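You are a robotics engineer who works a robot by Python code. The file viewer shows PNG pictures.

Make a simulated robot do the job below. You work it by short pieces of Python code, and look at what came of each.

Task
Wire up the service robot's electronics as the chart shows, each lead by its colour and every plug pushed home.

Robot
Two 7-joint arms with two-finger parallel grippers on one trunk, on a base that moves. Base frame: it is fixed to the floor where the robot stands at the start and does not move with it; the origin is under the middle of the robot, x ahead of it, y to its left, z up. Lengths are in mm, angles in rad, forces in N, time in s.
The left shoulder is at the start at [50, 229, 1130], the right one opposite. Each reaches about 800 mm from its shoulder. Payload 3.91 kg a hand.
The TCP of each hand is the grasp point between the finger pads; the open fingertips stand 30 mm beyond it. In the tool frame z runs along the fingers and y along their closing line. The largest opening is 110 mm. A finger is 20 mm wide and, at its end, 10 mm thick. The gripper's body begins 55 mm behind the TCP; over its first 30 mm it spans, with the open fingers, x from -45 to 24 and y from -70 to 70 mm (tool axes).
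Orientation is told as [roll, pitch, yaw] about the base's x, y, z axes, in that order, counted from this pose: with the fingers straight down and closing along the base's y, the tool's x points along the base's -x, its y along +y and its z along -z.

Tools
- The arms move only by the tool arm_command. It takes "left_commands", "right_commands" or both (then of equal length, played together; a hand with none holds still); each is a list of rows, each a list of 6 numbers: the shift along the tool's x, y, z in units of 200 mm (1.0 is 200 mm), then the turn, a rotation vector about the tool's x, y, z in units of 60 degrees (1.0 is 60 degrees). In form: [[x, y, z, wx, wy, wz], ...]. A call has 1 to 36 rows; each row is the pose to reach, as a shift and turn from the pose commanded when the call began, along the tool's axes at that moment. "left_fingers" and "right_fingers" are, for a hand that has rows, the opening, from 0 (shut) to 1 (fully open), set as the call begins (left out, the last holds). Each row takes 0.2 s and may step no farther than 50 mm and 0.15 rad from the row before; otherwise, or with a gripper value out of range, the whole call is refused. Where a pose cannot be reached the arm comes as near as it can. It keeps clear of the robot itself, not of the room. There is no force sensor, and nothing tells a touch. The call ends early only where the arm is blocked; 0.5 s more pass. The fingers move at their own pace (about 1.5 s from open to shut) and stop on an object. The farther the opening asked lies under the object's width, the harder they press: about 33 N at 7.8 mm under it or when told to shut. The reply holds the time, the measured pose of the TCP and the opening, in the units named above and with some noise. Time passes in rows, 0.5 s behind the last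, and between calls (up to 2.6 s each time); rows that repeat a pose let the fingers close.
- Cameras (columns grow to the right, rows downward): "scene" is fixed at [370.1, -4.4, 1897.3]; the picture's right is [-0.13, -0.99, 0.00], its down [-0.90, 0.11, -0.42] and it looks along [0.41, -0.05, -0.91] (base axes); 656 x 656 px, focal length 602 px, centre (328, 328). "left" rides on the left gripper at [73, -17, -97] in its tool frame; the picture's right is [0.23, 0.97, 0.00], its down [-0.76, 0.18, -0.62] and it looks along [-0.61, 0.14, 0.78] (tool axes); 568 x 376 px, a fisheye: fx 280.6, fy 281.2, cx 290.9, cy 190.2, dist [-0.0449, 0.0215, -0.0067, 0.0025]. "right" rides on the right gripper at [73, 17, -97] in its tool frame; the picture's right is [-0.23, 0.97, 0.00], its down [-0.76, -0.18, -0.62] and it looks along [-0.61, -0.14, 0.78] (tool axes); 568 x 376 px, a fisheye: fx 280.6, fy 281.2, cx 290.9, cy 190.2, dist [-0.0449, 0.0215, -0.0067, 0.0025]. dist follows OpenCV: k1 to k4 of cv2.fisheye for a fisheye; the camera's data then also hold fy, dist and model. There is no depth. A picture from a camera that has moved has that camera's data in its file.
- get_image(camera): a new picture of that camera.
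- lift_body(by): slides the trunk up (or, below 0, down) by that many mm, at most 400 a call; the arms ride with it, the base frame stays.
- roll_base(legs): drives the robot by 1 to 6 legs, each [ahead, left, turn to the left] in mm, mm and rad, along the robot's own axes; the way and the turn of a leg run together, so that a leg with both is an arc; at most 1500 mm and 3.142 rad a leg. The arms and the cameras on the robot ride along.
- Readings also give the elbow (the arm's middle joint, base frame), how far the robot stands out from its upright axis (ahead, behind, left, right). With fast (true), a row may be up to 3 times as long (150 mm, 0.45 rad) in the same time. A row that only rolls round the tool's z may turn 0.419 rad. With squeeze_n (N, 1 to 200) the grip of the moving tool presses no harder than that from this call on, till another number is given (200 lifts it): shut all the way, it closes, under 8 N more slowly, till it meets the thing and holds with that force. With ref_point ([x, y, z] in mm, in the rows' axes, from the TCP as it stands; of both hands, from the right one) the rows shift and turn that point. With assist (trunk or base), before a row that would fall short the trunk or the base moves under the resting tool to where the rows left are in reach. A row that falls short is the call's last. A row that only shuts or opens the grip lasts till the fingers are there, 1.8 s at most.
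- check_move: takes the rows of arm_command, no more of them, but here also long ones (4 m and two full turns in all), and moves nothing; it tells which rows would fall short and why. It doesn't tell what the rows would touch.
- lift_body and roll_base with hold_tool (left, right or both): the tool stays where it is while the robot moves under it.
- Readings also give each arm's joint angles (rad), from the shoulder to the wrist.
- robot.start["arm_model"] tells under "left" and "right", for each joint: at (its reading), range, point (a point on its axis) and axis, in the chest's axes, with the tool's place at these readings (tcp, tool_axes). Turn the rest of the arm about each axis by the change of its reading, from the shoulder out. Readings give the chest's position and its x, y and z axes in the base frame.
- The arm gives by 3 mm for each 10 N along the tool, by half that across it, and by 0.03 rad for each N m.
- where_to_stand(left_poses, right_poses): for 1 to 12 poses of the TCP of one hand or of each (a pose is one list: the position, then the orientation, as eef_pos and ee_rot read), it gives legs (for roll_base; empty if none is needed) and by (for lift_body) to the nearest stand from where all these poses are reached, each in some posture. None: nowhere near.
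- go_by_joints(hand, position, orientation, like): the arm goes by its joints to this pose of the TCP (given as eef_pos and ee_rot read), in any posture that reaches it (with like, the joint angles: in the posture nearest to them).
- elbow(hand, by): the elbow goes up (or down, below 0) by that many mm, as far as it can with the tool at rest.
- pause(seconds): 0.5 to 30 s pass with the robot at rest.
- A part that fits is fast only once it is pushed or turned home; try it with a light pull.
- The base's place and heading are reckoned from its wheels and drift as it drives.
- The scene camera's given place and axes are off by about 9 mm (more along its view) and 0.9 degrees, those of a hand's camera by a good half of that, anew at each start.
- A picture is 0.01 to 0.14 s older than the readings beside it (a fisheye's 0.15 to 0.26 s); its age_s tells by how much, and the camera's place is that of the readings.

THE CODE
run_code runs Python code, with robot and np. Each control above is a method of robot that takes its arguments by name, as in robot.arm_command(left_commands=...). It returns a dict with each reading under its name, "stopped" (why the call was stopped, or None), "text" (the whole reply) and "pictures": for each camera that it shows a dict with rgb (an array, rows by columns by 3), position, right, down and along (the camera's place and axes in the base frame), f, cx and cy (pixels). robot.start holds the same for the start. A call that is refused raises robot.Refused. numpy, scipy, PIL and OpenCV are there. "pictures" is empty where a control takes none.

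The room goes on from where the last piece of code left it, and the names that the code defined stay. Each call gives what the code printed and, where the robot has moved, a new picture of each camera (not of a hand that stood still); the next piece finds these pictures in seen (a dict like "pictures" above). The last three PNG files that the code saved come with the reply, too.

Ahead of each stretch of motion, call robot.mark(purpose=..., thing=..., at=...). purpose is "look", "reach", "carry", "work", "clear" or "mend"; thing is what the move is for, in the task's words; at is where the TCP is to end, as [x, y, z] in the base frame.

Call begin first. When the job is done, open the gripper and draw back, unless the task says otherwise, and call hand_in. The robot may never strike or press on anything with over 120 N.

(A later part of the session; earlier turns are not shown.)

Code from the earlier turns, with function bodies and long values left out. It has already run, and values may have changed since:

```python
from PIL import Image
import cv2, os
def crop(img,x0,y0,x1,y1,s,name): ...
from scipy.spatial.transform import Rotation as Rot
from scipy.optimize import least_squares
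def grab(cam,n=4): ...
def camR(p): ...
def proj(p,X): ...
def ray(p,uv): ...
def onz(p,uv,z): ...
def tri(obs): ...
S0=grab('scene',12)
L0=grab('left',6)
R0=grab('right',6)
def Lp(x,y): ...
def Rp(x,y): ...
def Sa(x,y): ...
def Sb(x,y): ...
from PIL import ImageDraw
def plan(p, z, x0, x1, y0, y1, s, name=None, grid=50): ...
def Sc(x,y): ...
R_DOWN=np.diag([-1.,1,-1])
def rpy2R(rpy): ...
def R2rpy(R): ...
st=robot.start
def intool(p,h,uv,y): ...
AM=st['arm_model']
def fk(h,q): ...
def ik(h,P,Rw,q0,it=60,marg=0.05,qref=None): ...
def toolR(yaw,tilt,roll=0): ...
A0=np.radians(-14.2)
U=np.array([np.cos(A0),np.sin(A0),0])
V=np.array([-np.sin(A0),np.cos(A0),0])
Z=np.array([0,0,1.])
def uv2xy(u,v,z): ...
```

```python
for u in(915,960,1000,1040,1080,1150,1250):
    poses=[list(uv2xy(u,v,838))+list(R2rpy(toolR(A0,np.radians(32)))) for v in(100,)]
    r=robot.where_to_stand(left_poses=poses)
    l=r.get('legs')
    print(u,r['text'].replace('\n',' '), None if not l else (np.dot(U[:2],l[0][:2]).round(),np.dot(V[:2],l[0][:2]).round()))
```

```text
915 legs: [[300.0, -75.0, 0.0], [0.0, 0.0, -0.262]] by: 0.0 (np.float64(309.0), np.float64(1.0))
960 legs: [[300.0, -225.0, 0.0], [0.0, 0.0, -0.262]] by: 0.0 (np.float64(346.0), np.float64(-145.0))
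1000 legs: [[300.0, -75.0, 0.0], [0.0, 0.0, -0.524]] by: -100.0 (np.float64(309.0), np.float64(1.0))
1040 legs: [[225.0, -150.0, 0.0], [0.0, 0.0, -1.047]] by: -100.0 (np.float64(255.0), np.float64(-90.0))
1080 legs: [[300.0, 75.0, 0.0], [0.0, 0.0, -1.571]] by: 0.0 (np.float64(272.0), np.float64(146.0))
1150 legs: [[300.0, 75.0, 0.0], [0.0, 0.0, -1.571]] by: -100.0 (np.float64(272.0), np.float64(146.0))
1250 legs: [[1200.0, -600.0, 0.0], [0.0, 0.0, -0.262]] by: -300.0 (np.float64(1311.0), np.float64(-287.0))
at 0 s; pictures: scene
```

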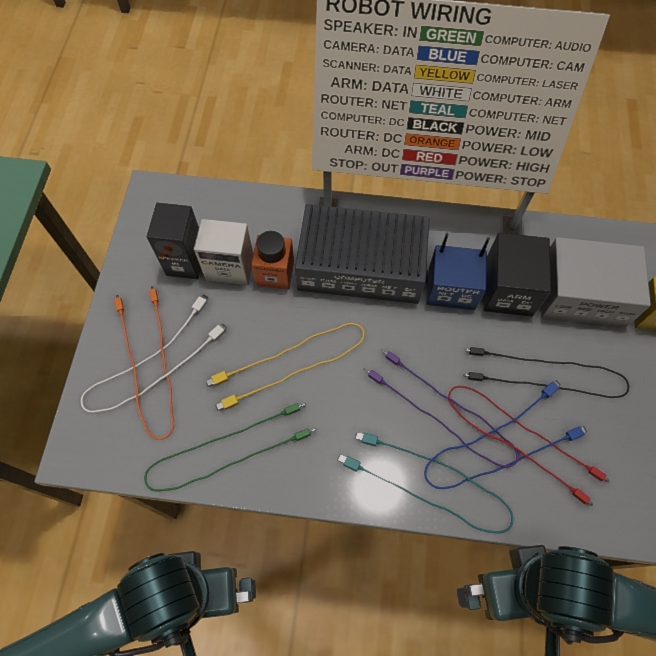

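```python
TILT=np.radians(32)
plugs0={'greenA':(718,22,-76),'greenB':(667,7,-76),'blueA':(697,-482,-50),'blueB':(603,-508,-76),'yelA':(800,158,105),'yelB':(750,141,105),
'whA':(970,190,-40),'whB':(900,158,-52),'tealA':(640,-116,70),'tealB':(600,-76,58),'blkA':(792,-360,80),'blkB':(740,-345,80),
'orA':(990,358,10),'orB':(1000,286,10),'redA':(525,-523,-132),'redB':(488,-482,-135),'purA':(800,-187,42),'purB':(765,-147,45)}
def reachable(h,P,Rw,ur,vr,zc=1130.5,n=4):
    Rb=Rot.from_euler('z',A0).as_matrix(); c=uv2xy(ur,vr,zc)
    Pc=Rb.T@(P-c);Rc=Rb.T@Rw
    sh=np.array([50,229 if h=='left' else -229,0]); w=Pc-190*Rc[:,2]
    if np.linalg.norm(w-sh)>592: return '.'
    q,e=ik(h,Pc,Rc,AM[h]['at'],marg=.08)
    return '#' if e<2e-3 else 'x'
vrs=np.arange(350,-351,-50)
print(' '*14,' '.join('%4d'%v for v in vrs))
for k,(x,y,a) in plugs0.items():
    a=np.radians(a); P=np.array([x-13*np.cos(a),y-13*np.sin(a),808])
    for h in('left','right'):
        print('%-8s%-6s'%(k,h),' '.join('%4s'%reachable(h,P,toolR(a,TILT),325,v) for v in vrs))
for v in(480,385,283,204,162,120,78,36,-6,-76,-118,-195,-237,-310,-352,-394,-436,-520):
    for h in('left','right'):
        print('%-8d%-6s'%(v,h),' '.join('%4s'%reachable(h,uv2xy(924,v,836),toolR(A0,TILT),325,vr) for vr in vrs))
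```

```text
350  300  250  200  150  100   50    0  -50 -100 -150 -200 -250 -300 -350
greenA  left      #    #    #    #    #    #    #    x    x    x    x    #    #    #    #
greenA  right     #    #    #    #    #    x    x    .    .    .    .    .    .    .    .
greenB  left      #    #    #    #    #    #    #    #    x    x    #    #    #    #    #
greenB  right     #    #    #    #    #    #    x    x    .    .    .    .    .    .    .
blueA   left      .    .    .    .    .    .    .    x    x    #    #    #    #    #    #
blueA   right     #    #    #    #    #    #    #    #    #    #    #    #    #    #    #
blueB   left      .    .    .    .    .    .    .    x    x    #    #    #    #    #    #
blueB   right     #    #    #    #    #    #    #    #    #    #    #    #    #    #    #
yelA    left      #    #    #    #    #    #    #    #    #    #    #    #    #    #    #
yelA    right     x    x    x    x    x    x    .    .    .    .    .    .    .    .    .
yelB    left      #    #    #    #    #    #    #    #    #    #    #    #    #    #    #
yelB    right     x    x    x    x    x    x    x    .    .    .    .    .    .    .    .
whA     left      #    #    #    #    #    x    x    x    x    x    .    .    .    .    .
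whA     right     #    .    .    .    .    .    .    .    .    .    .    .    .    .    .
whB     left      #    #    #    #    #    x    x    x    x    x    x    x    .    .    .
whB     right     #    #    x    .    .    .    .    .    .    .    .    .    .    .    .
tealA   left      .    .    .    x    x    #    #    #    #    #    #    #    #    #    #
tealA   right     x    x    x    x    x    #    #    #    #    #    #    #    #    x    .
tealB   left      .    .    x    x    x    #    #    #    #    #    #    #    #    #    #
tealB   right     x    x    x    #    #    #    #    #    #    #    #    #    x    x    .
blkA    left      .    .    .    .    .    .    .    .    .    .    .    .    #    #    #
blkA    right     .    .    x    x    x    x    x    x    x    x    x    x    x    x    .
blkB    left      .    .    .    .    .    .    .    .    .    .    #    #    #    #    #
blkB    right     .    x    x    x    x    x    x    x    x    x    x    x    x    x    x
orA     left      #    #    #    #    #    #    #    #    #    .    .    .    .    .    .
orA     right     .    .    .    .    .    .    .    .    .    .    .    .    .    .    .
orB     left      #    #    #    #    #    #    #    #    #    #    .    .    .    .    .
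orB     right     #    .    .    .    .    .    .    .    .    .    .    .    .    .    .
redA    left      .    .    .    .    .    .    .    .    x    x    x    x    x    x    x
redA    right     #    #    #    #    #    #    #    #    #    #    #    #    #    #    #
redB    left      .    .    .    .    .    .    .    x    x    x    x    x    x    x    x
redB    right     #    #    #    #    #    #    #    #    #    #    #    #    #    #    #
purA    left      .    .    .    .    .    x    #    #    #    #    #    #    #    #    #
purA    right     x    x    x    x    x    #    #    #    #    #    #    #    x    .    .
purB    left      .    .    .    .    x    #    #    #    #    #    #    #    #    #    #
purB    right     x    x    x    x    #    #    #    #    #    #    #    #    x    .    .
480     left      #    #    #    #    #    #    #    x    x    x    .    .    .    .    .
480     right     x    .    .    .    .    .    .    .    .    .    .    .    .    .    .
385     left      #    #    #    #    #    #    #    #    #    x    x    x    .    .    .
385     right     #    #    .    .    .    .    .    .    .    .    .    .    .    .    .
283     left      #    #    #    #    #    #    #    #    #    #    #    x    x    x    .
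283     right     #    #    #    #    x    .    .    .    .    .    .    .    .    .    .
204     left      .    #    #    #    #    #    #    #    #    #    #    #    #    x    x
204     right     #    #    #    #    #    #    .    .    .    .    .    .    .    .    .
162     left      .    .    #    #    #    #    #    #    #    #    #    #    #    #    x
162     right     #    #    #    #    #    #    #    .    .    .    .    .    .    .    .
120     left      .    .    x    #    #    #    #    #    #    #    #    #    #    #    #
120     right     #    #    #    #    #    #    #    #    .    .    .    .    .    .    .
78      left      .    .    .    #    #    #    #    #    #    #    #    #    #    #    #
78      right     #    #    #    #    #    #    #    #    #    .    .    .    .    .    .
36      left      .    .    .    .    #    #    #    #    #    #    #    #    #    #    #
36      right     #    #    #    #    #    #    #    #    #    .    .    .    .    .    .
-6      left      .    .    .    .    .    #    #    #    #    #    #    #    #    #    #
-6      right     #    #    #    #    #    #    #    #    #    #    .    .    .    .    .
-76     left      .    .    .    .    .    .    #    #    #    #    #    #    #    #    #
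-76     right     #    #    #    #    #    #    #    #    #    #    #    #    .    .    .
-118    left      .    .    .    .    .    .    .    #    #    #    #    #    #    #    #
-118    right     #    #    #    #    #    #    #    #    #    #    #    #    x    .    .
-195    left      .    .    .    .    .    .    .    .    .    #    #    #    #    #    #
-195    right     x    x    #    #    #    #    #    #    #    #    #    #    #    #    .
-237    left      .    .    .    .    .    .    .    .    .    .    #    #    #    #    #
-237    right     x    x    x    #    #    #    #    #    #    #    #    #    #    #    #
-310    left      .    .    .    .    .    .    .    .    .    .    .    #    #    #    #
-310    right     .    .    x    x    #    #    #    #    #    #    #    #    #    #    #
-352    left      .    .    .    .    .    .    .    .    .    .    .    .    #    #    #
-352    right     .    .    .    x    x    #    #    #    #    #    #    #    #    #    #
-394    left      .    .    .    .    .    .    .    .    .    .    .    .    .    #    #
-394    right     .    .    .    .    x    x    #    #    #    #    #    #    #    #    #
-436    left      .    .    .    .    .    .    .    .    .    .    .    .    .    .    #
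-436    right     .    .    .    .    x    x    x    #    #    #    #    #    #    #    #
-520    left      .    .    .    .    .    .    .    .    .    .    .    .    .    .    .
-520    right     .    .    .    .    .    .    x    x    #    #    #    #    #    #    #
at 0 s; pictures: none, as the robot has not moved
```

```python
def UV(X): 
    X=np.atleast_2d(X); return np.c_[X@U,X@V,X[:,2]].round(1)
crop(S0['rgb'],0,440,330,656,4,'a.png')
print('leg foot scene',UV(onz(S0,[(183,505),(178,518),(82,493),(80,505)],0)))
print('leg foot left',UV(onz(L0,[Lp(1172,185),Lp(1185,166),Lp(1200,175),Lp(1360,285),Lp(1368,270)],0)))
print('leg foot right',UV(onz(R0,[(187,53),(186,59),(440,63),(440,68),(487,75)],0)))
print('table corners',UV(onz(S0,[(35,483),(133,170),(655,562),(655,228)],775)),UV(onz(R0,[(52,126)],775)))
print('view bottom',onz(S0,[(0,655),(160,655),(328,655),(500,655)],0),onz(S0,[(160,655),(328,655),(500,655)],300))
```

```text
leg foot scene [[579.6 559.6   0. ]
 [540.4 566.2   0. ]
 [576.9 876.2   0. ]
 [541.3 871.9   0. ]]
leg foot left [[535.8 562.7   0. ]
 [505.1 563.8   0. ]
 [505.8 586.9   0. ]
 [523.6 866.6   0. ]
 [499.  862.9   0. ]]
leg foot right [[ 516.6 -590.7    0. ]
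 [ 544.4 -598.4    0. ]
 [ 508.8  563.9    0. ]
 [ 533.6  569.1    0. ]
 [ 509.6  871.1    0. ]]
table corners [[ 495.1  644.4  775. ]
 [1217.7  649.7  775. ]
 [ 495.6 -470.1  775. ]
 [1201.7 -541.3  775. ]] [[ 487.3 -664.3  775. ]]
view bottom [[ 3.57472756e+02  9.14533554e+02  2.27373675e-13]
 [ 3.01795399e+02  4.74091443e+02  0.00000000e+00]
 [ 2.43334213e+02  1.16275473e+01  0.00000000e+00]
 [ 1.83481138e+02 -4.61847053e+02  0.00000000e+00]] [[ 312.59568341  398.43264731  300.        ]
 [ 263.37834763    9.09328059  300.        ]
 [ 212.98920674 -389.51578465  300.        ]]
at 0 s; pictures: a.png
```

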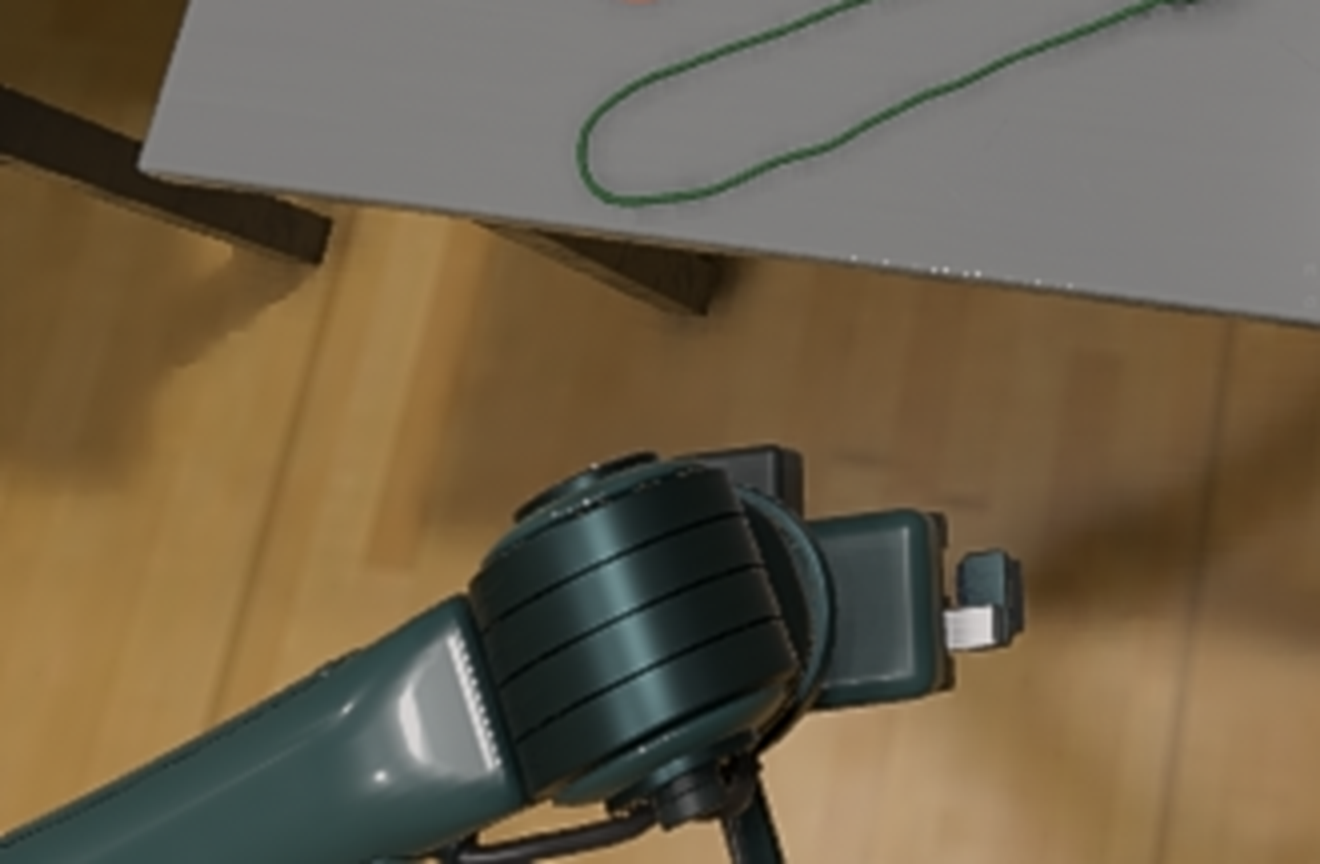

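```python
last=dict(robot.start)
views=[]   # every hand/scene picture kept for calibration
def keep(p,cam,tag,stand):
    q=dict(p); q['cam']=cam;q['tag']=tag;q['stand']=stand; views.append(q); return q
STAND=0
keep(S0,'scene','s0',0);keep(L0,'left','s0',0);keep(R0,'right','s0',0)
def show(r):
    for k in('stopped','time_s','left_eef_pos','left_ee_rot','left_gripper_width','left_joint angles','right_eef_pos','right_ee_rot','right_gripper_width','right_joint angles','robot x, y, heading','chest position'):
        if k in r: print(k,r[k])
def legto(x,y,hd):
    x0,y0,h0=last['robot x, y, heading']; th=hd-h0
    d=Rot.from_euler('z',-h0).apply([x-x0,y-y0,0])[:2]
    if abs(th)>1e-4:
        Vm=np.array([[np.sin(th),-(1-np.cos(th))],[1-np.cos(th),np.sin(th)]])/th; d=np.linalg.solve(Vm,d)
    return [float(d[0]),float(d[1]),float(th)]
tg=uv2xy(318,170,0)
leg=legto(tg[0],tg[1],A0); print(leg)
robot.mark(purpose='reach',thing='green lead',at=[731,140,1096])
r=robot.roll_base(legs=[leg]); last=r; STAND=1
print(r['text'])
S1=keep(grab('scene',6),'scene','s1',1);L1=keep(grab('left',6),'left','s1',1);R1=keep(grab('right',6),'right','s1',1)
```

```text
[334.2317300693605, 127.05765370894179, -0.24983675378319478]
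time_s: 2.4
left_eef_pos: [768.2, 135.8, 1096.1]
left_ee_rot: [0.0, -0.001, -0.252]
left_gripper_width: 110.0
left_joint angles: [1.943, 0.749, -1.496, 1.937, -1.192, 1.772, -1.902]
left_elbow: [726.7, 425.1, 1220.9]
right_eef_pos: [635.4, -226.1, 1104.9]
right_ee_rot: [-0.001, 0.0, -0.253]
right_gripper_width: 110.2
right_joint angles: [1.688, 0.965, -1.11, 2.087, -1.21, 2.011, -1.922]
right_elbow: [469.7, -436.0, 1161.1]
trunk travel left (down, up): [-350.0, 153.0]
robot x, y, heading: [358.0, 80.2, -0.254]
stands out: [431.0, 295.0, 486.0, 542.0]
chest position: [354.6, 82.1, 1130.5]
chest axes: [[0.9683, -0.2497, 0.0007], [0.2497, 0.9683, 0.0002], [-0.0007, 0.0, 1.0]]
at 2 s; pictures: scene, right, left
```

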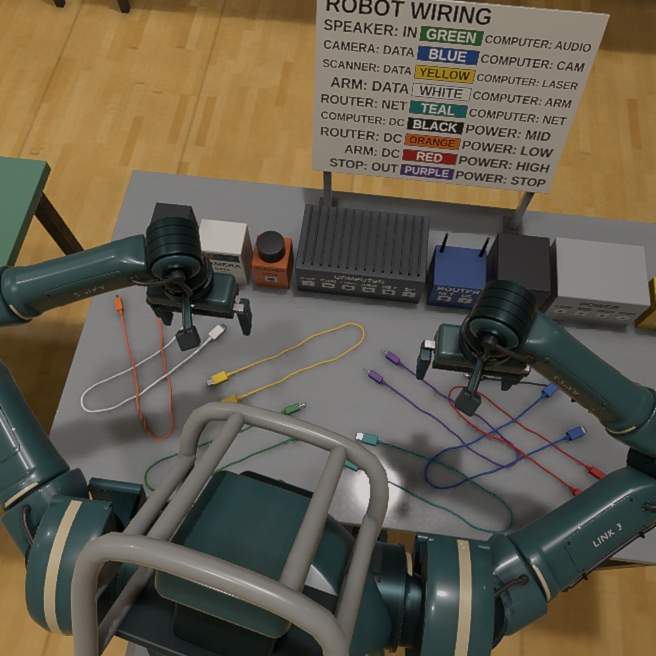

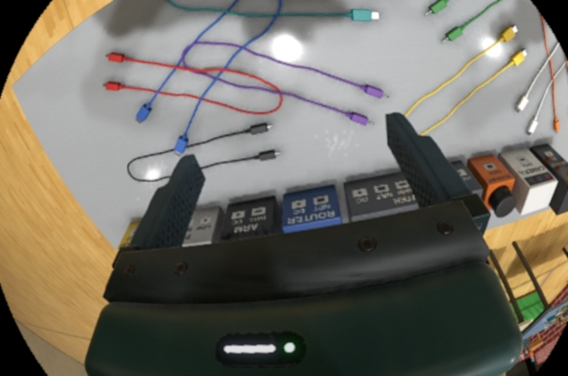

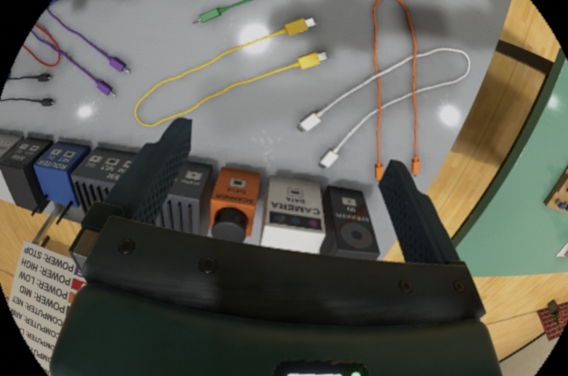

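```python
def zoom(p,x0,y0,x1,y1,s,name=None,flip=False,marks=None,tick=20,gain=1.0,gamma=1.0):
    img=p['rgb'] if isinstance(p,dict) else p
    H=int((y1-y0)*s);W=int((x1-x0)*s)
    xs=x0+(np.arange(W)+.5)/s; ys=y0+(np.arange(H)+.5)/s
    if flip: xs=xs[::-1];ys=ys[::-1]
    mx,my=np.meshgrid(xs.astype(np.float32),ys.astype(np.float32))
    out=cv2.remap(img,mx,my,cv2.INTER_CUBIC)
    out=np.clip(255*(out/255.*gain)**gamma,0,255).astype(np.uint8)
    im=Image.fromarray(out); d=ImageDraw.Draw(im,'RGBA')
    def T(x,y):
        a,b=(x-x0)*s,(y-y0)*s
        return (W-a,H-b) if flip else (a,b)
    if tick:
        for x in range(int(np.ceil(x0/tick)*tick),int(x1),tick):
            a,_=T(x,y0); d.line([(a,0),(a,8)],fill=(255,255,0)); d.text((a+2,8),str(x),fill=(255,255,0))
        for y in range(int(np.ceil(y0/tick)*tick),int(y1),tick):
            _,b=T(x0,y); d.line([(0,b),(8,b)],fill=(255,255,0)); d.text((9,b-5),str(y),fill=(255,255,0))
    for m in (marks or []):
        pts,col=m[0],m[1]; pts=[T(*q) for q in np.atleast_2d(pts)]
        if len(m)>2: d.line(pts,fill=col,width=1)
        else:
            for a,b in pts: d.line([(a-4,b),(a+4,b)],fill=col);d.line([(a,b-4),(a,b+4)],fill=col)
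    if name: im.save(name)
    return im
zoom(L1,0,0,480,270,3.2,'a.png',True);zoom(R1,90,0,568,250,3.2,'b.png',True)
zoom(S1,100,270,560,420,3.2,'c.png')
```

```text
at 2 s; pictures: a.png, b.png, c.png
```

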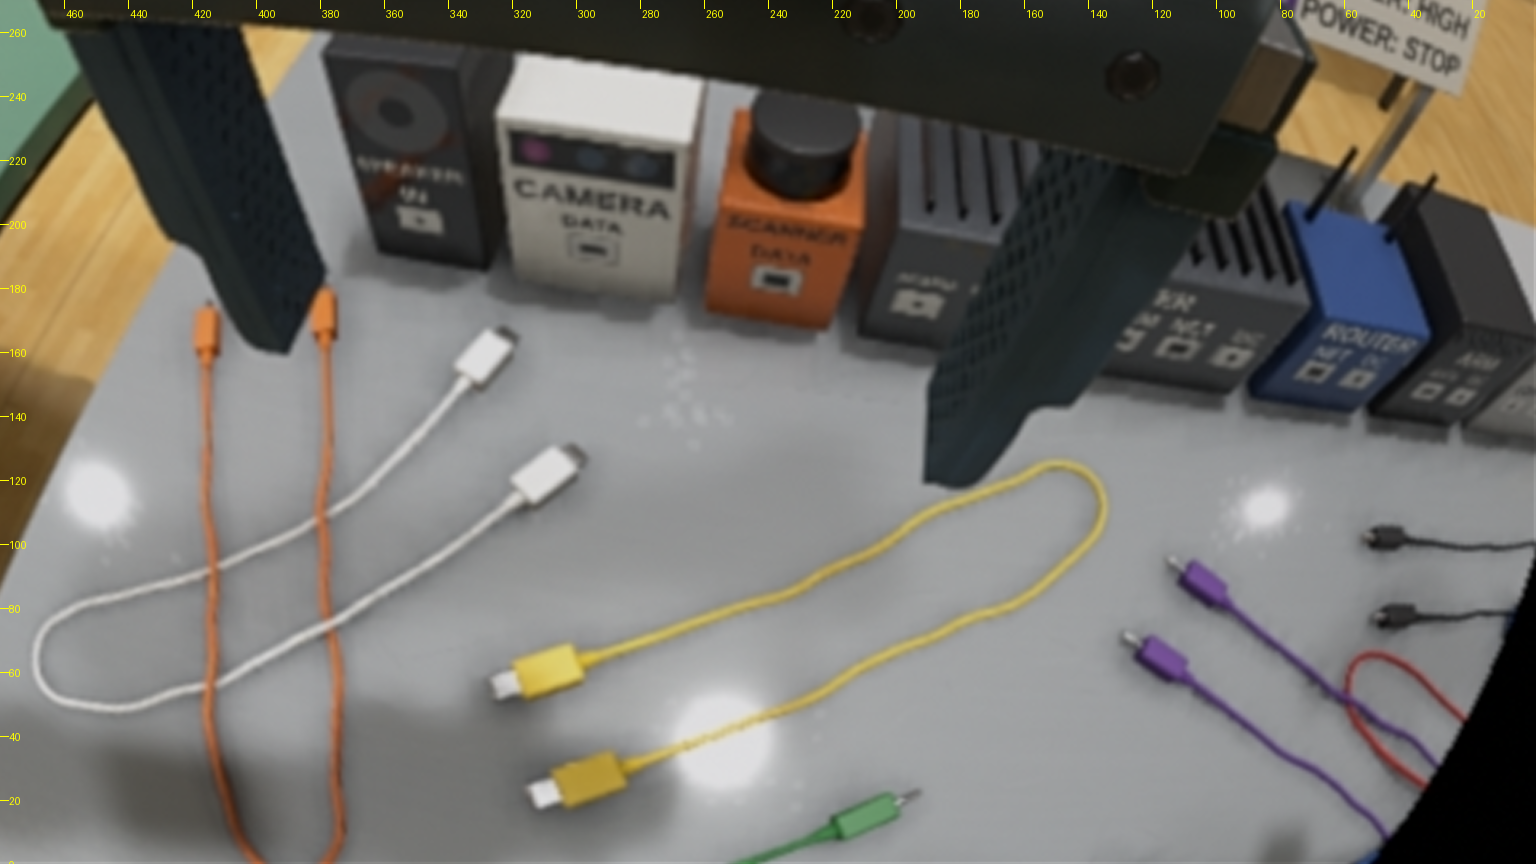

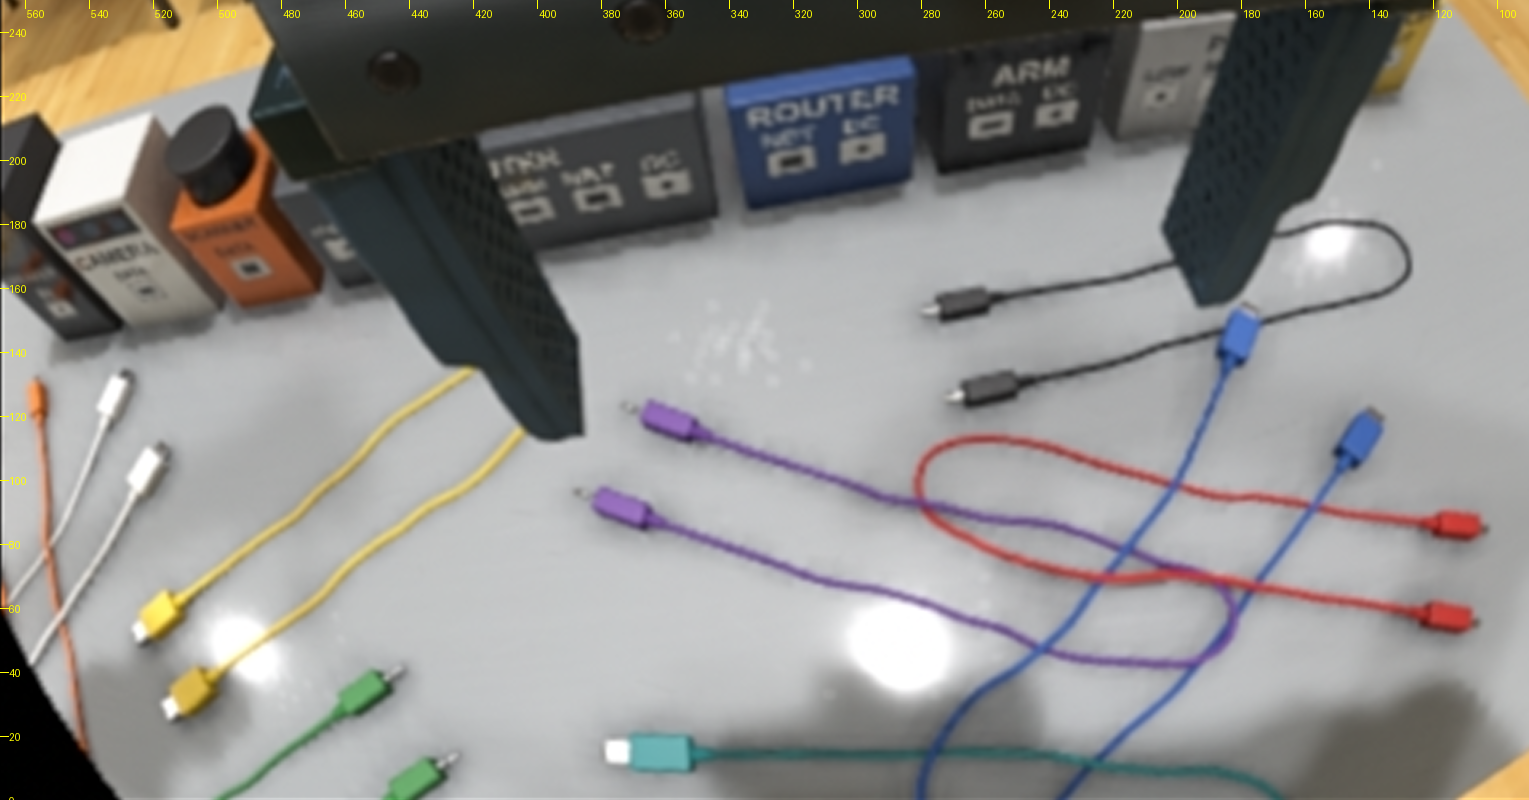

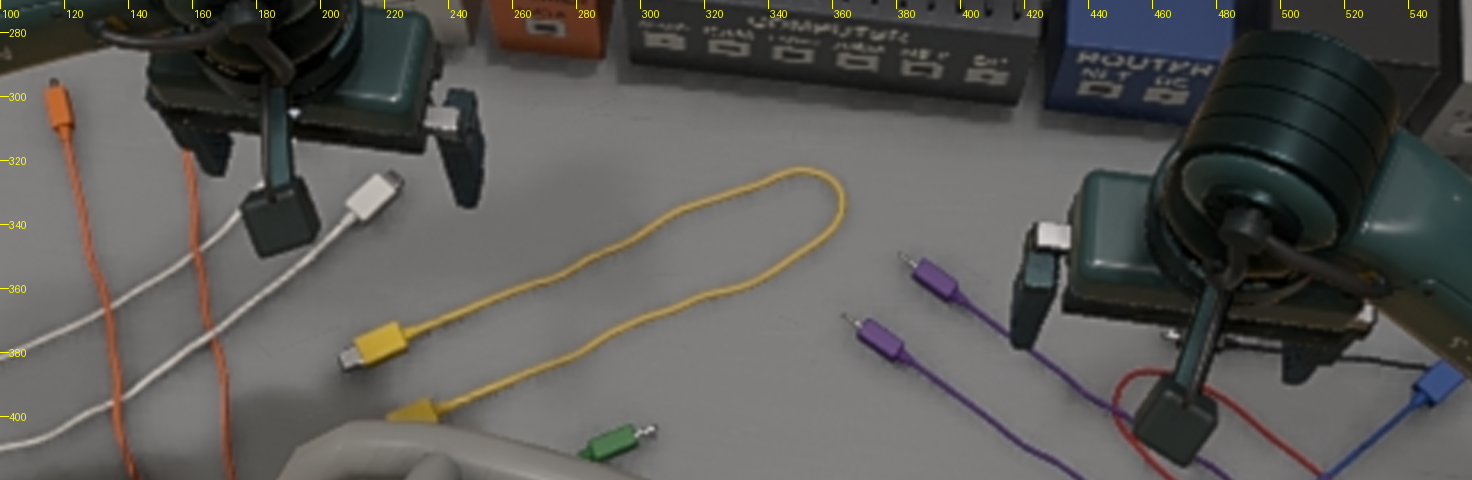

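```python
obs=[]  # (view, name, uv, sigma)
def add(p,f,d,sig=0.5):
    for k,xy in d.items(): obs.append((p,k,np.array(f(*xy),float),sig))
S0v,L0v,R0v=views[0],views[1],views[2]
add(L1,lambda a,b:(480-a/3.2,270-b/3.2),dict(orA=(207,328),orB=(323,311),whA=(483,358),whB=(545,475),yelA=(548,671),yelB=(589,779),greenA=(866,816),purA=(1203,583),purB=(1162,658),blkA=(1386,538),blkB=(1396,616),
 P_spk=(420,220),P_cam=(593,249),P_scan=(776,279),P_audio=(917,304),P_cnet=(1178,348),P_cdc=(1232,356),P_rnet=(1316,372),P_rdc=(1357,377),P_adata=(1429,393),P_adc=(1461,397),
 C_spkL=(378,252),C_spkR=(487,269),C_scanL=(707,310),C_scanR=(828,328),C_compL=(858,330),C_compR=(1228,393),C_routL=(1250,399),C_routR=(1353,410),C_armL=(1369,412),C_armR=(1451,423),
 w1=(215,568),w2=(322,517),w3=(330,626),w4=(211,686)))
add(R1,lambda a,b:(568-a/3.2,250-b/3.2),dict(orB=(37,398),whA=(114,394),whB=(147,469),yelA=(161,612),yelB=(192,690),greenA=(365,692),greenB=(417,779),tealA=(661,752),purA=(670,419),purB=(622,508),blkA=(962,302),blkB=(989,388),blueA=(1239,335),blueB=(1359,438),redA=(1457,525),redB=(1446,616),
 P_spk=(62,306),P_cam=(146,290),P_scan=(251,267),P_carm=(531,209),P_cnet=(598,197),P_cdc=(668,184),P_rnet=(792,161),P_rdc=(862,148),P_adata=(991,125),P_adc=(1057,113),P_low=(1161,96),
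 C_compR=(717,215),C_routL=(748,210),C_routR=(911,180),C_armL=(937,174),C_armR=(1089,148),C_scanL=(246,306),C_scanR=(319,293),x3=(1175,486),x4=(1042,650),x1=(931,753),x2=(1095,762)))
add(S0v,Sa,dict(orA=(236,135),orB=(375,99),whA=(557,135),whB=(625,249),yelA=(638,431),yelB=(678,526),greenA=(927,556),greenB=(970,657),w1=(298,386),w2=(408,318),w3=(428,420),w4=(309,502),P_scan=(843,36),P_cam=(657,12),C_scanL=(785,65),C_scanR=(915,73),C_spkL=(423,21),C_spkR=(549,34)))
add(S0v,Sb,dict(blueA=(922,277),blueB=(1022,452),blkA=(628,124),blkB=(623,225),tealA=(198,477),tealB=(127,575),purA=(290,151),purB=(222,226),redA=(1110,615),redB=(1045,704),x1=(447,560),x2=(595,637),x3=(778,402),x4=(582,499)))
add(S0v,Sc,dict(P_audio=(112,133),P_ccam=(193,142),P_laser=(273,150),P_carm=(354,159),P_cnet=(434,168),P_cdc=(515,177),P_rnet=(657,194),P_rdc=(739,202),P_adata=(893,219),P_adc=(976,228),P_low=(1121,245),P_mid=(1204,254),P_high=(1287,263),P_stop=(1371,272),
 C_compL=(70,160),C_compR=(553,213),C_routL=(588,216),C_routR=(780,238),C_armL=(817,243),C_armR=(1010,265)))
add(S0v,lambda a,b:(130+a/4-.5,190+b/4-.5),dict(P_spk=(191,315)))
add(L0v,Lp,dict(greenA=(673,574),greenB=(648,500),yelB=(868,645),blueA=(80,425),blueB=(32,316),blkA=(219,553),blkB=(211,499),x1=(290,324),x2=(209,254),x3=(134,377),x4=(222,345),P_adata=(176,643),P_adc=(139,624),P_rdc=(245,681),P_low=(83,590),P_mid=(51,571),P_high=(23,553)))
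add(R0v,Rp,dict(blueA=(298,476),tealA=(838,316),x1=(648,275),x2=(522,235),x3=(388,399),x4=(537,327),orA=(1271,499),orB=(1214,523)))
# nominal hand-eye
HE={'left':(np.array([73,-17,-97.]),np.array([[.2278,.9737,0],[-.7605,.1779,-.6245],[-.6081,.1423,.7810]]).T),
    'right':(np.array([73,17,-97.]),np.array([[-.2278,.9737,0],[-.7605,-.1779,-.6245],[-.6081,-.1423,.7810]]).T)}
for h in HE:
    u_,s_,vt=np.linalg.svd(HE[h][1]); HE[h]=(HE[h][0],u_@vt)
def rv(w): return Rot.from_rotvec(w).as_matrix()
def toolof(p):
    if 'tool' in p: return p['tool']
    t,R=HE[p['cam']]; Rt=camR(p)@R.T; return p['position']-Rt@t,Rt
RW=np.array([U,V,Z])  # base -> table
CAL={'left':np.zeros(6),'right':np.zeros(6),'scene':np.zeros(6)}
STD={0:np.zeros(3),1:np.zeros(3)}   # per stand: du,dv,dyaw about pivot
PIV={0:np.zeros(3),1:RW@np.array([358,80,0.])}
def b2t(P,R,stand,sd=None):
    s=STD[stand] if sd is None else sd; Rz=rv([0,0,s[2]])
    return Rz@(RW@P-PIV[stand])+PIV[stand]+[s[0],s[1],0],Rz@RW@R
def t2b(P,R,stand=None):
    stand=STAND if stand is None else stand
    s=STD[stand];Rz=rv([0,0,s[2]])
    return RW.T@(Rz.T@(P-PIV[stand]-[s[0],s[1],0])+PIV[stand]),RW.T@Rz.T@R
def camfromtool(p,P,R,c=None):
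    c=CAL[p['cam']] if c is None else c
    t,Rc=HE[p['cam']]; q=dict(p); q['position']=P+R@(t+c[:3]); M=R@rv(c[3:])@Rc
    q['right'],q['down'],q['along']=M.T; return q
def tcam(p,c=None,sd=None,n=None):
    "camera in the table frame"
    if p['cam']=='scene':
        c=CAL['scene'] if c is None else c
        q=dict(p); q['position']=RW@p['position']+c[:3]; M=rv(c[3:])@RW@camR(p); q['right'],q['down'],q['along']=M.T; return q
    P,R=b2t(*toolof(p),p['stand'],sd)
    n=p.get('n',np.zeros(6)) if n is None else n
    return camfromtool(p,P+n[:3],rv(n[3:])@R,c)
LM={}
fing=[]  # (cam view, tool point, uv)
def addf(p,f,lst):
    for X,xy in lst: fing.append((p,np.array(X,float),np.array(f(*xy),float)))
addf(L1,lambda a,b:(480-a/3.2,270-b/3.2),[((10,-55,30),(924,482)),((-10,-55,30),(928,388)),((10,55,30),(289,353)),((-10,55,30),(326,272))])
addf(R1,lambda a,b:(568-a/3.2,250-b/3.2),[((10,55,30),(584,435)),((-10,55,30),(578,340)),((10,-55,30),(1200,306)),((-10,-55,30),(1162,228))])
for p,X,uv in fing:
    print(p['cam'],X,(proj(camfromtool(p,np.zeros(3),np.eye(3)),X)[0]-uv).round(1))
def BA(usef=0.0,verbose=True):
    names=sorted({o[1] for o in obs}); vs=[]
    for o in obs:
        if not any(o[0] is v for v in vs): vs.append(o[0])
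    cnt={k:sum(o[1]==k for o in obs) for k in names}
    for k in names:
        if k not in LM:
            oo=[(tcam(o[0]),o[2]) for o in obs if o[1]==k]
            LM[k]=tri(oo)[0] if len(oo)>1 else onz(oo[0][0],oo[0][1],810 if k[0]=='P' else 780)[0]
    sts=[s for s in STD if s>0]; hv=[v for v in vs if v['cam']!='scene']
    x0=np.r_[CAL['left'],CAL['right'],CAL['scene'],np.ravel([STD[s] for s in sts]),np.ravel([v.get('n',np.zeros(6)) for v in hv]),np.ravel([LM[k] for k in names]),775,810,951,0]
    idx={k:i for i,k in enumerate(names)}
    grp=[(v,np.array([idx[o[1]] for o in obs if o[0] is v]),np.array([o[2] for o in obs if o[0] is v]),np.array([o[3] for o in obs if o[0] is v])) for v in vs]
    def unpack(x):
        c={'left':x[:6],'right':x[6:12],'scene':x[12:18]}; i=18
        sd={0:np.zeros(3)}
        for s in sts: sd[s]=x[i:i+3]; i+=3
        n={}
        for v in hv: n[id(v)]=x[i:i+6]; i+=6
        return c,sd,n,x[i:-4].reshape(-1,3),x[-4:]
    isP=np.array([k[:2]=='P_' for k in names]);isC=np.array([k[:2]=='C_' for k in names]);isO=~isP&~isC
    hO=np.array([3. if k[0] in'xw' and k[1].isdigit() else 6. for k in names])
    def res(x,detail=False):
        c,sd,n,X,g=unpack(x); out=[]
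        for v,ii,uv,sg in grp:
            e=proj(tcam(v,c[v['cam']],sd[v['stand']],n.get(id(v))),X[ii])-uv
            if detail: print(v['cam'],v['tag'],np.sqrt((e**2).mean()).round(2),[(names[j],ee.round(1)) for j,ee in zip(ii,e) if np.abs(ee).max()>1.2])
            out.append((e/sg[:,None]).ravel())
        if usef:
            for p,Xf,uv in fing: out.append((proj(camfromtool(p,np.zeros(3),np.eye(3),c[p['cam']]),Xf)[0]-uv)/usef)
        for h in('left','right'): out.append(c[h]/np.r_[3,3,3,.006,.006,.006])
        out.append(c['scene']/np.r_[6,6,9,.01,.01,.01])
        for s in sts: out.append(sd[s]/np.r_[15,15,.03])
        for v in hv: out.append(n[id(v)]/np.r_[.7,.7,.7,.002,.002,.002])
        out+= [(X[isC,2]-g[0])/.7,(X[isO,2]-g[0]-hO[isO])/1.5,(X[isP,2]-g[1])/1.,(X[isP|isC,0]-g[2]-g[3]*X[isP|isC,1])/3.]
        return np.concatenate(out)
    sol=least_squares(res,x0,x_scale='jac',loss='soft_l1',f_scale=2)
    c,sd,n,X,g=unpack(sol.x)
    CAL.update(c);STD.update(sd)
    for v in hv: v['n']=n[id(v)]
    for k in names: LM[k]=X[idx[k]]
    if verbose:
        res(sol.x,True); sg=np.sqrt(np.diag(np.linalg.inv(sol.jac.T@sol.jac)))
        for i,h in enumerate(('left','right','scene')): print(h,c[h][:3].round(1),c[h][3:].round(4),'+-',sg[6*i:6*i+3].round(1),sg[6*i+3:6*i+6].round(4))
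        print(sd,'g',g.round(4),sg[-4:].round(3))
    return g
np.set_printoptions(suppress=True,linewidth=170)
g=BA()
for k in LM: print(k,LM[k].round(1))
```

```text
left [ 10. -55.  30.] [-1.1 -4.2]
left [-10. -55.  30.] [-1.4 -0.6]
left [10. 55. 30.] [ 1.4 -3. ]
left [-10.  55.  30.] [-0.7 -0.5]
right [10. 55. 30.] [6.1 1.1]
right [-10.  55.  30.] [5.8 4.4]
right [ 10. -55.  30.] [-2.3  2.3]
right [-10. -55.  30.] [-0.5  5.7]
left s1 0.26 []
right s1 0.25 []
scene s0 0.22 []
left s0 0.33 []
right s0 0.24 []
left [-1.1  0.3  1.2] [-0.0025  0.0009  0.0046] +- [2.3 2.6 2.3] [0.0023 0.0034 0.0042]
right [ 0.9 -0.5 -1.5] [ 0.0021 -0.009  -0.0022] +- [2.3 2.6 2.3] [0.0025 0.0031 0.0042]
scene [-0.6  0.7 -2.4] [-0.0018  0.0096  0.0106] +- [4.1 4.1 6.3] [0.0037 0.0042 0.0045]
{0: array([0., 0., 0.]), 1: array([ 0.05054131, -0.38443365,  0.00021351])} g [791.4648 829.8505 926.9749  -0.0072] [4.661 4.448 6.674 0.005]
C_armL [ 930.  -156.1  791.6]
C_armR [ 930.1 -254.5  791.6]
C_compL [927.5 227.  791.6]
C_compR [928.7 -22.  791.5]
C_routL [928.2 -40.3 791.5]
C_routR [ 929.7 -138.6  791.5]
C_scanL [924.8 311.6 791.3]
C_scanR [926.3 245.1 791.8]
C_spkL [923.6 504.5 791.4]
C_spkR [925.3 437.4 791.5]
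P_adata [ 927.3 -185.1  829.9]
P_adc [ 928.2 -226.   830. ]
P_audio [924.3 203.5 829.7]
P_cam [923.3 374.5 830. ]
P_carm [926.1  81.7 829.9]
P_ccam [924.8 162.6 829.8]
P_cdc [926.5   1.2 829.8]
P_cnet [926.   41.6 829.8]
P_high [ 929.1 -376.7  829.9]
P_laser [925.6 122.4 829.8]
P_low [ 928.5 -296.4  829.9]
P_mid [ 928.7 -336.7  829.9]
P_rdc [ 927.6 -109.4  829.8]
P_rnet [926.4 -69.2 829.9]
P_scan [924.  279.  829.8]
P_spk [922.5 470.  829.8]
P_stop [ 929.8 -416.9  829.8]
blkA [ 836.1 -143.7  796.5]
blkB [ 783.3 -143.3  796.4]
blueA [ 775.8 -286.2  798. ]
blueB [ 695.9 -329.9  797.6]
greenA [672.3 197.3 797. ]
greenB [627.1 170.9 797.1]
orA [844.  581.2 797.5]
orB [872.8 516.6 796.8]
purA [800.5  18.7 797.2]
purB [757.1  48.1 797.5]
redA [ 625.9 -366.9  797.3]
redB [ 582.7 -336.5  797.1]
tealA [634.2  46.8 797.5]
tealB [584.9  74.2 797.5]
w1 [716.4 515.4 794.7]
w2 [759.  471.3 794.5]
w3 [707.9 448.5 794.5]
w4 [659.6 494.8 794.8]
whA [865.4 419.5 797.8]
whB [808.1 371.5 797.6]
x1 [611.8 -69.3 794.1]
x2 [ 586.7 -137.7  794.4]
x3 [ 706.4 -218.4  794.3]
x4 [ 647.4 -128.9  794.8]
yelA [715.  346.  797.3]
yelB [670.4 317.4 797.4]
at 2 s; pictures: none, as the robot has not moved
```

```python
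def tile(ims,name,cols=None):
    cols=cols or len(ims); w=max(i.width for i in ims);h=max(i.height for i in ims); rows=(len(ims)+cols-1)//cols
    o=Image.new('RGB',(w*cols,h*rows))
    for k,i in enumerate(ims): o.paste(i,((k%cols)*w,(k//cols)*h))
    o.save(name)
tile([zoom(L1,150,105,210,175,10,None,True,tick=10,gamma=.55),zoom(L1,365,145,425,215,10,None,True,tick=10,gamma=.55)],'a.png')
tile([zoom(R1,370,100,430,170,10,None,True,tick=10,gamma=.55),zoom(R1,160,140,220,210,10,None,True,tick=10,gamma=.55)],'b.png')
```

```text
at 2 s; pictures: a.png, b.png
```

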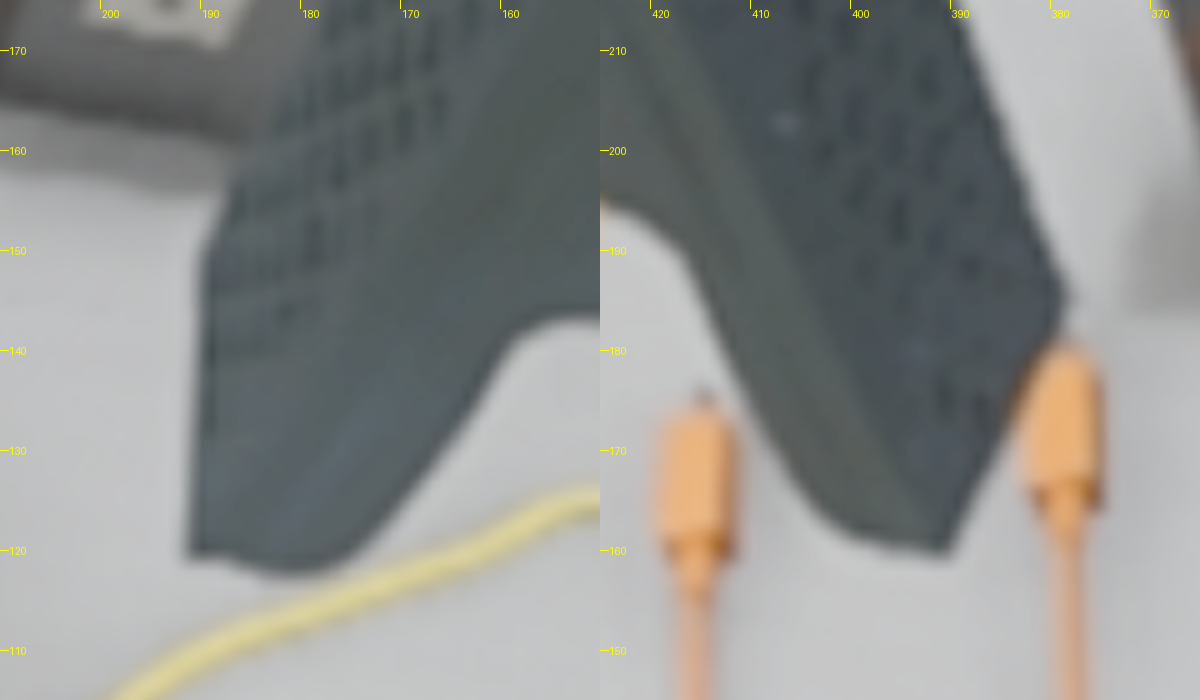

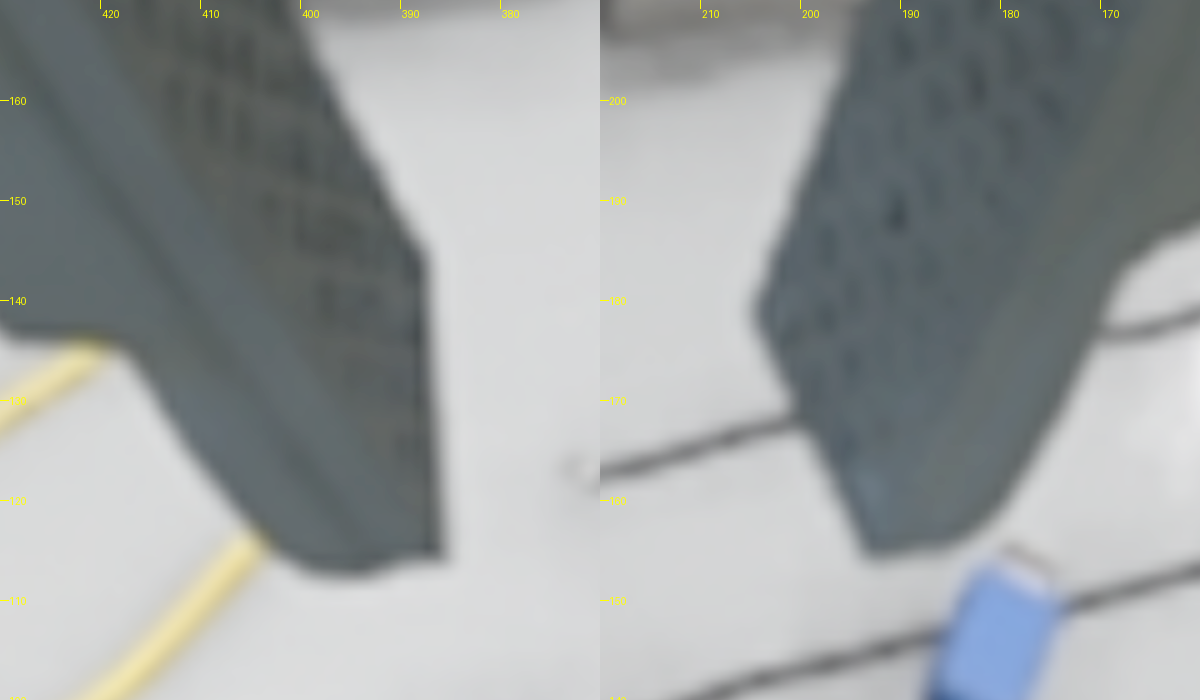

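```python
def setf(hw,zt=30):
    fing.clear()
    addf(L1,lambda a,b:(a,b),[((hw,-55,zt),(191.5,118.9)),((-hw,-55,zt),(190.0,149.2)),((hw,55,zt),(390,159)),((-hw,55,zt),(378,185.5))])
    addf(R1,lambda a,b:(a,b),[((hw,55,zt),(385.2,113.8)),((-hw,55,zt),(387.1,144.5)),((hw,-55,zt),(193.4,153.8)),((-hw,-55,zt),(204.8,179))])
setf(9.2)
g=BA(0.5)
for p,X,uv in fing: print(p['cam'],X,(proj(camfromtool(p,np.zeros(3),np.eye(3)),X)[0]-uv).round(1))
for k in('greenA','greenB','P_spk','P_audio'): print(k,LM[k].round(1))
def tplan(p,z,x0,x1,y0,y1,s,name=None,grid=50): return plan(tcam(p),z,x0,x1,y0,y1,s,name,grid)
tile([tplan(S0v,g[0]+10,600,700,130,250,6,None,10),tplan(L0v,g[0]+10,600,700,130,250,6,None,10),tplan(L1,g[0]+10,600,700,130,250,6,None,10),tplan(R1,g[0]+10,600,700,130,250,6,None,10)],'a.png',2)
```

```text
left s1 0.26 []
right s1 0.25 []
scene s0 0.21 []
left s0 0.36 []
right s0 0.25 []
left [ 1.5 -0.5 -0.7] [-0.0007  0.0005  0.0035] +- [0.5 0.4 0.4] [0.002  0.0031 0.0021]
right [ 2.3  1.8 -5.9] [ 0.0031 -0.0068 -0.0026] +- [0.5 0.4 0.5] [0.0022 0.0028 0.0022]
scene [-1.5  3.5 -5. ] [-0.005   0.0114  0.0117] +- [4.  3.7 2.7] [0.0032 0.004  0.0027]
{0: array([0., 0., 0.]), 1: array([-2.96937696, -1.82164727,  0.00125292])} g [798.2293 836.314  919.0956  -0.0101] [1.667 1.717 2.969 0.004]
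left [  9.2 -55.   30. ] [-0.1  0.3]
left [ -9.2 -55.   30. ] [ 0.1 -0.1]
left [ 9.2 55.  30. ] [0.2 0.4]
left [-9.2 55.  30. ] [-0.2 -0.9]
right [ 9.2 55.  30. ] [0.3 0.8]
right [-9.2 55.  30. ] [ 0.1 -0.7]
right [  9.2 -55.   30. ] [-0.5  0.2]
right [ -9.2 -55.   30. ] [ 0.  -0.3]
greenA [666.4 196.  803.7]
greenB [621.6 169.8 803.9]
P_spk [913.3 466.  836.3]
P_audio [915.8 202.4 836.2]
at 2 s; pictures: a.png
```

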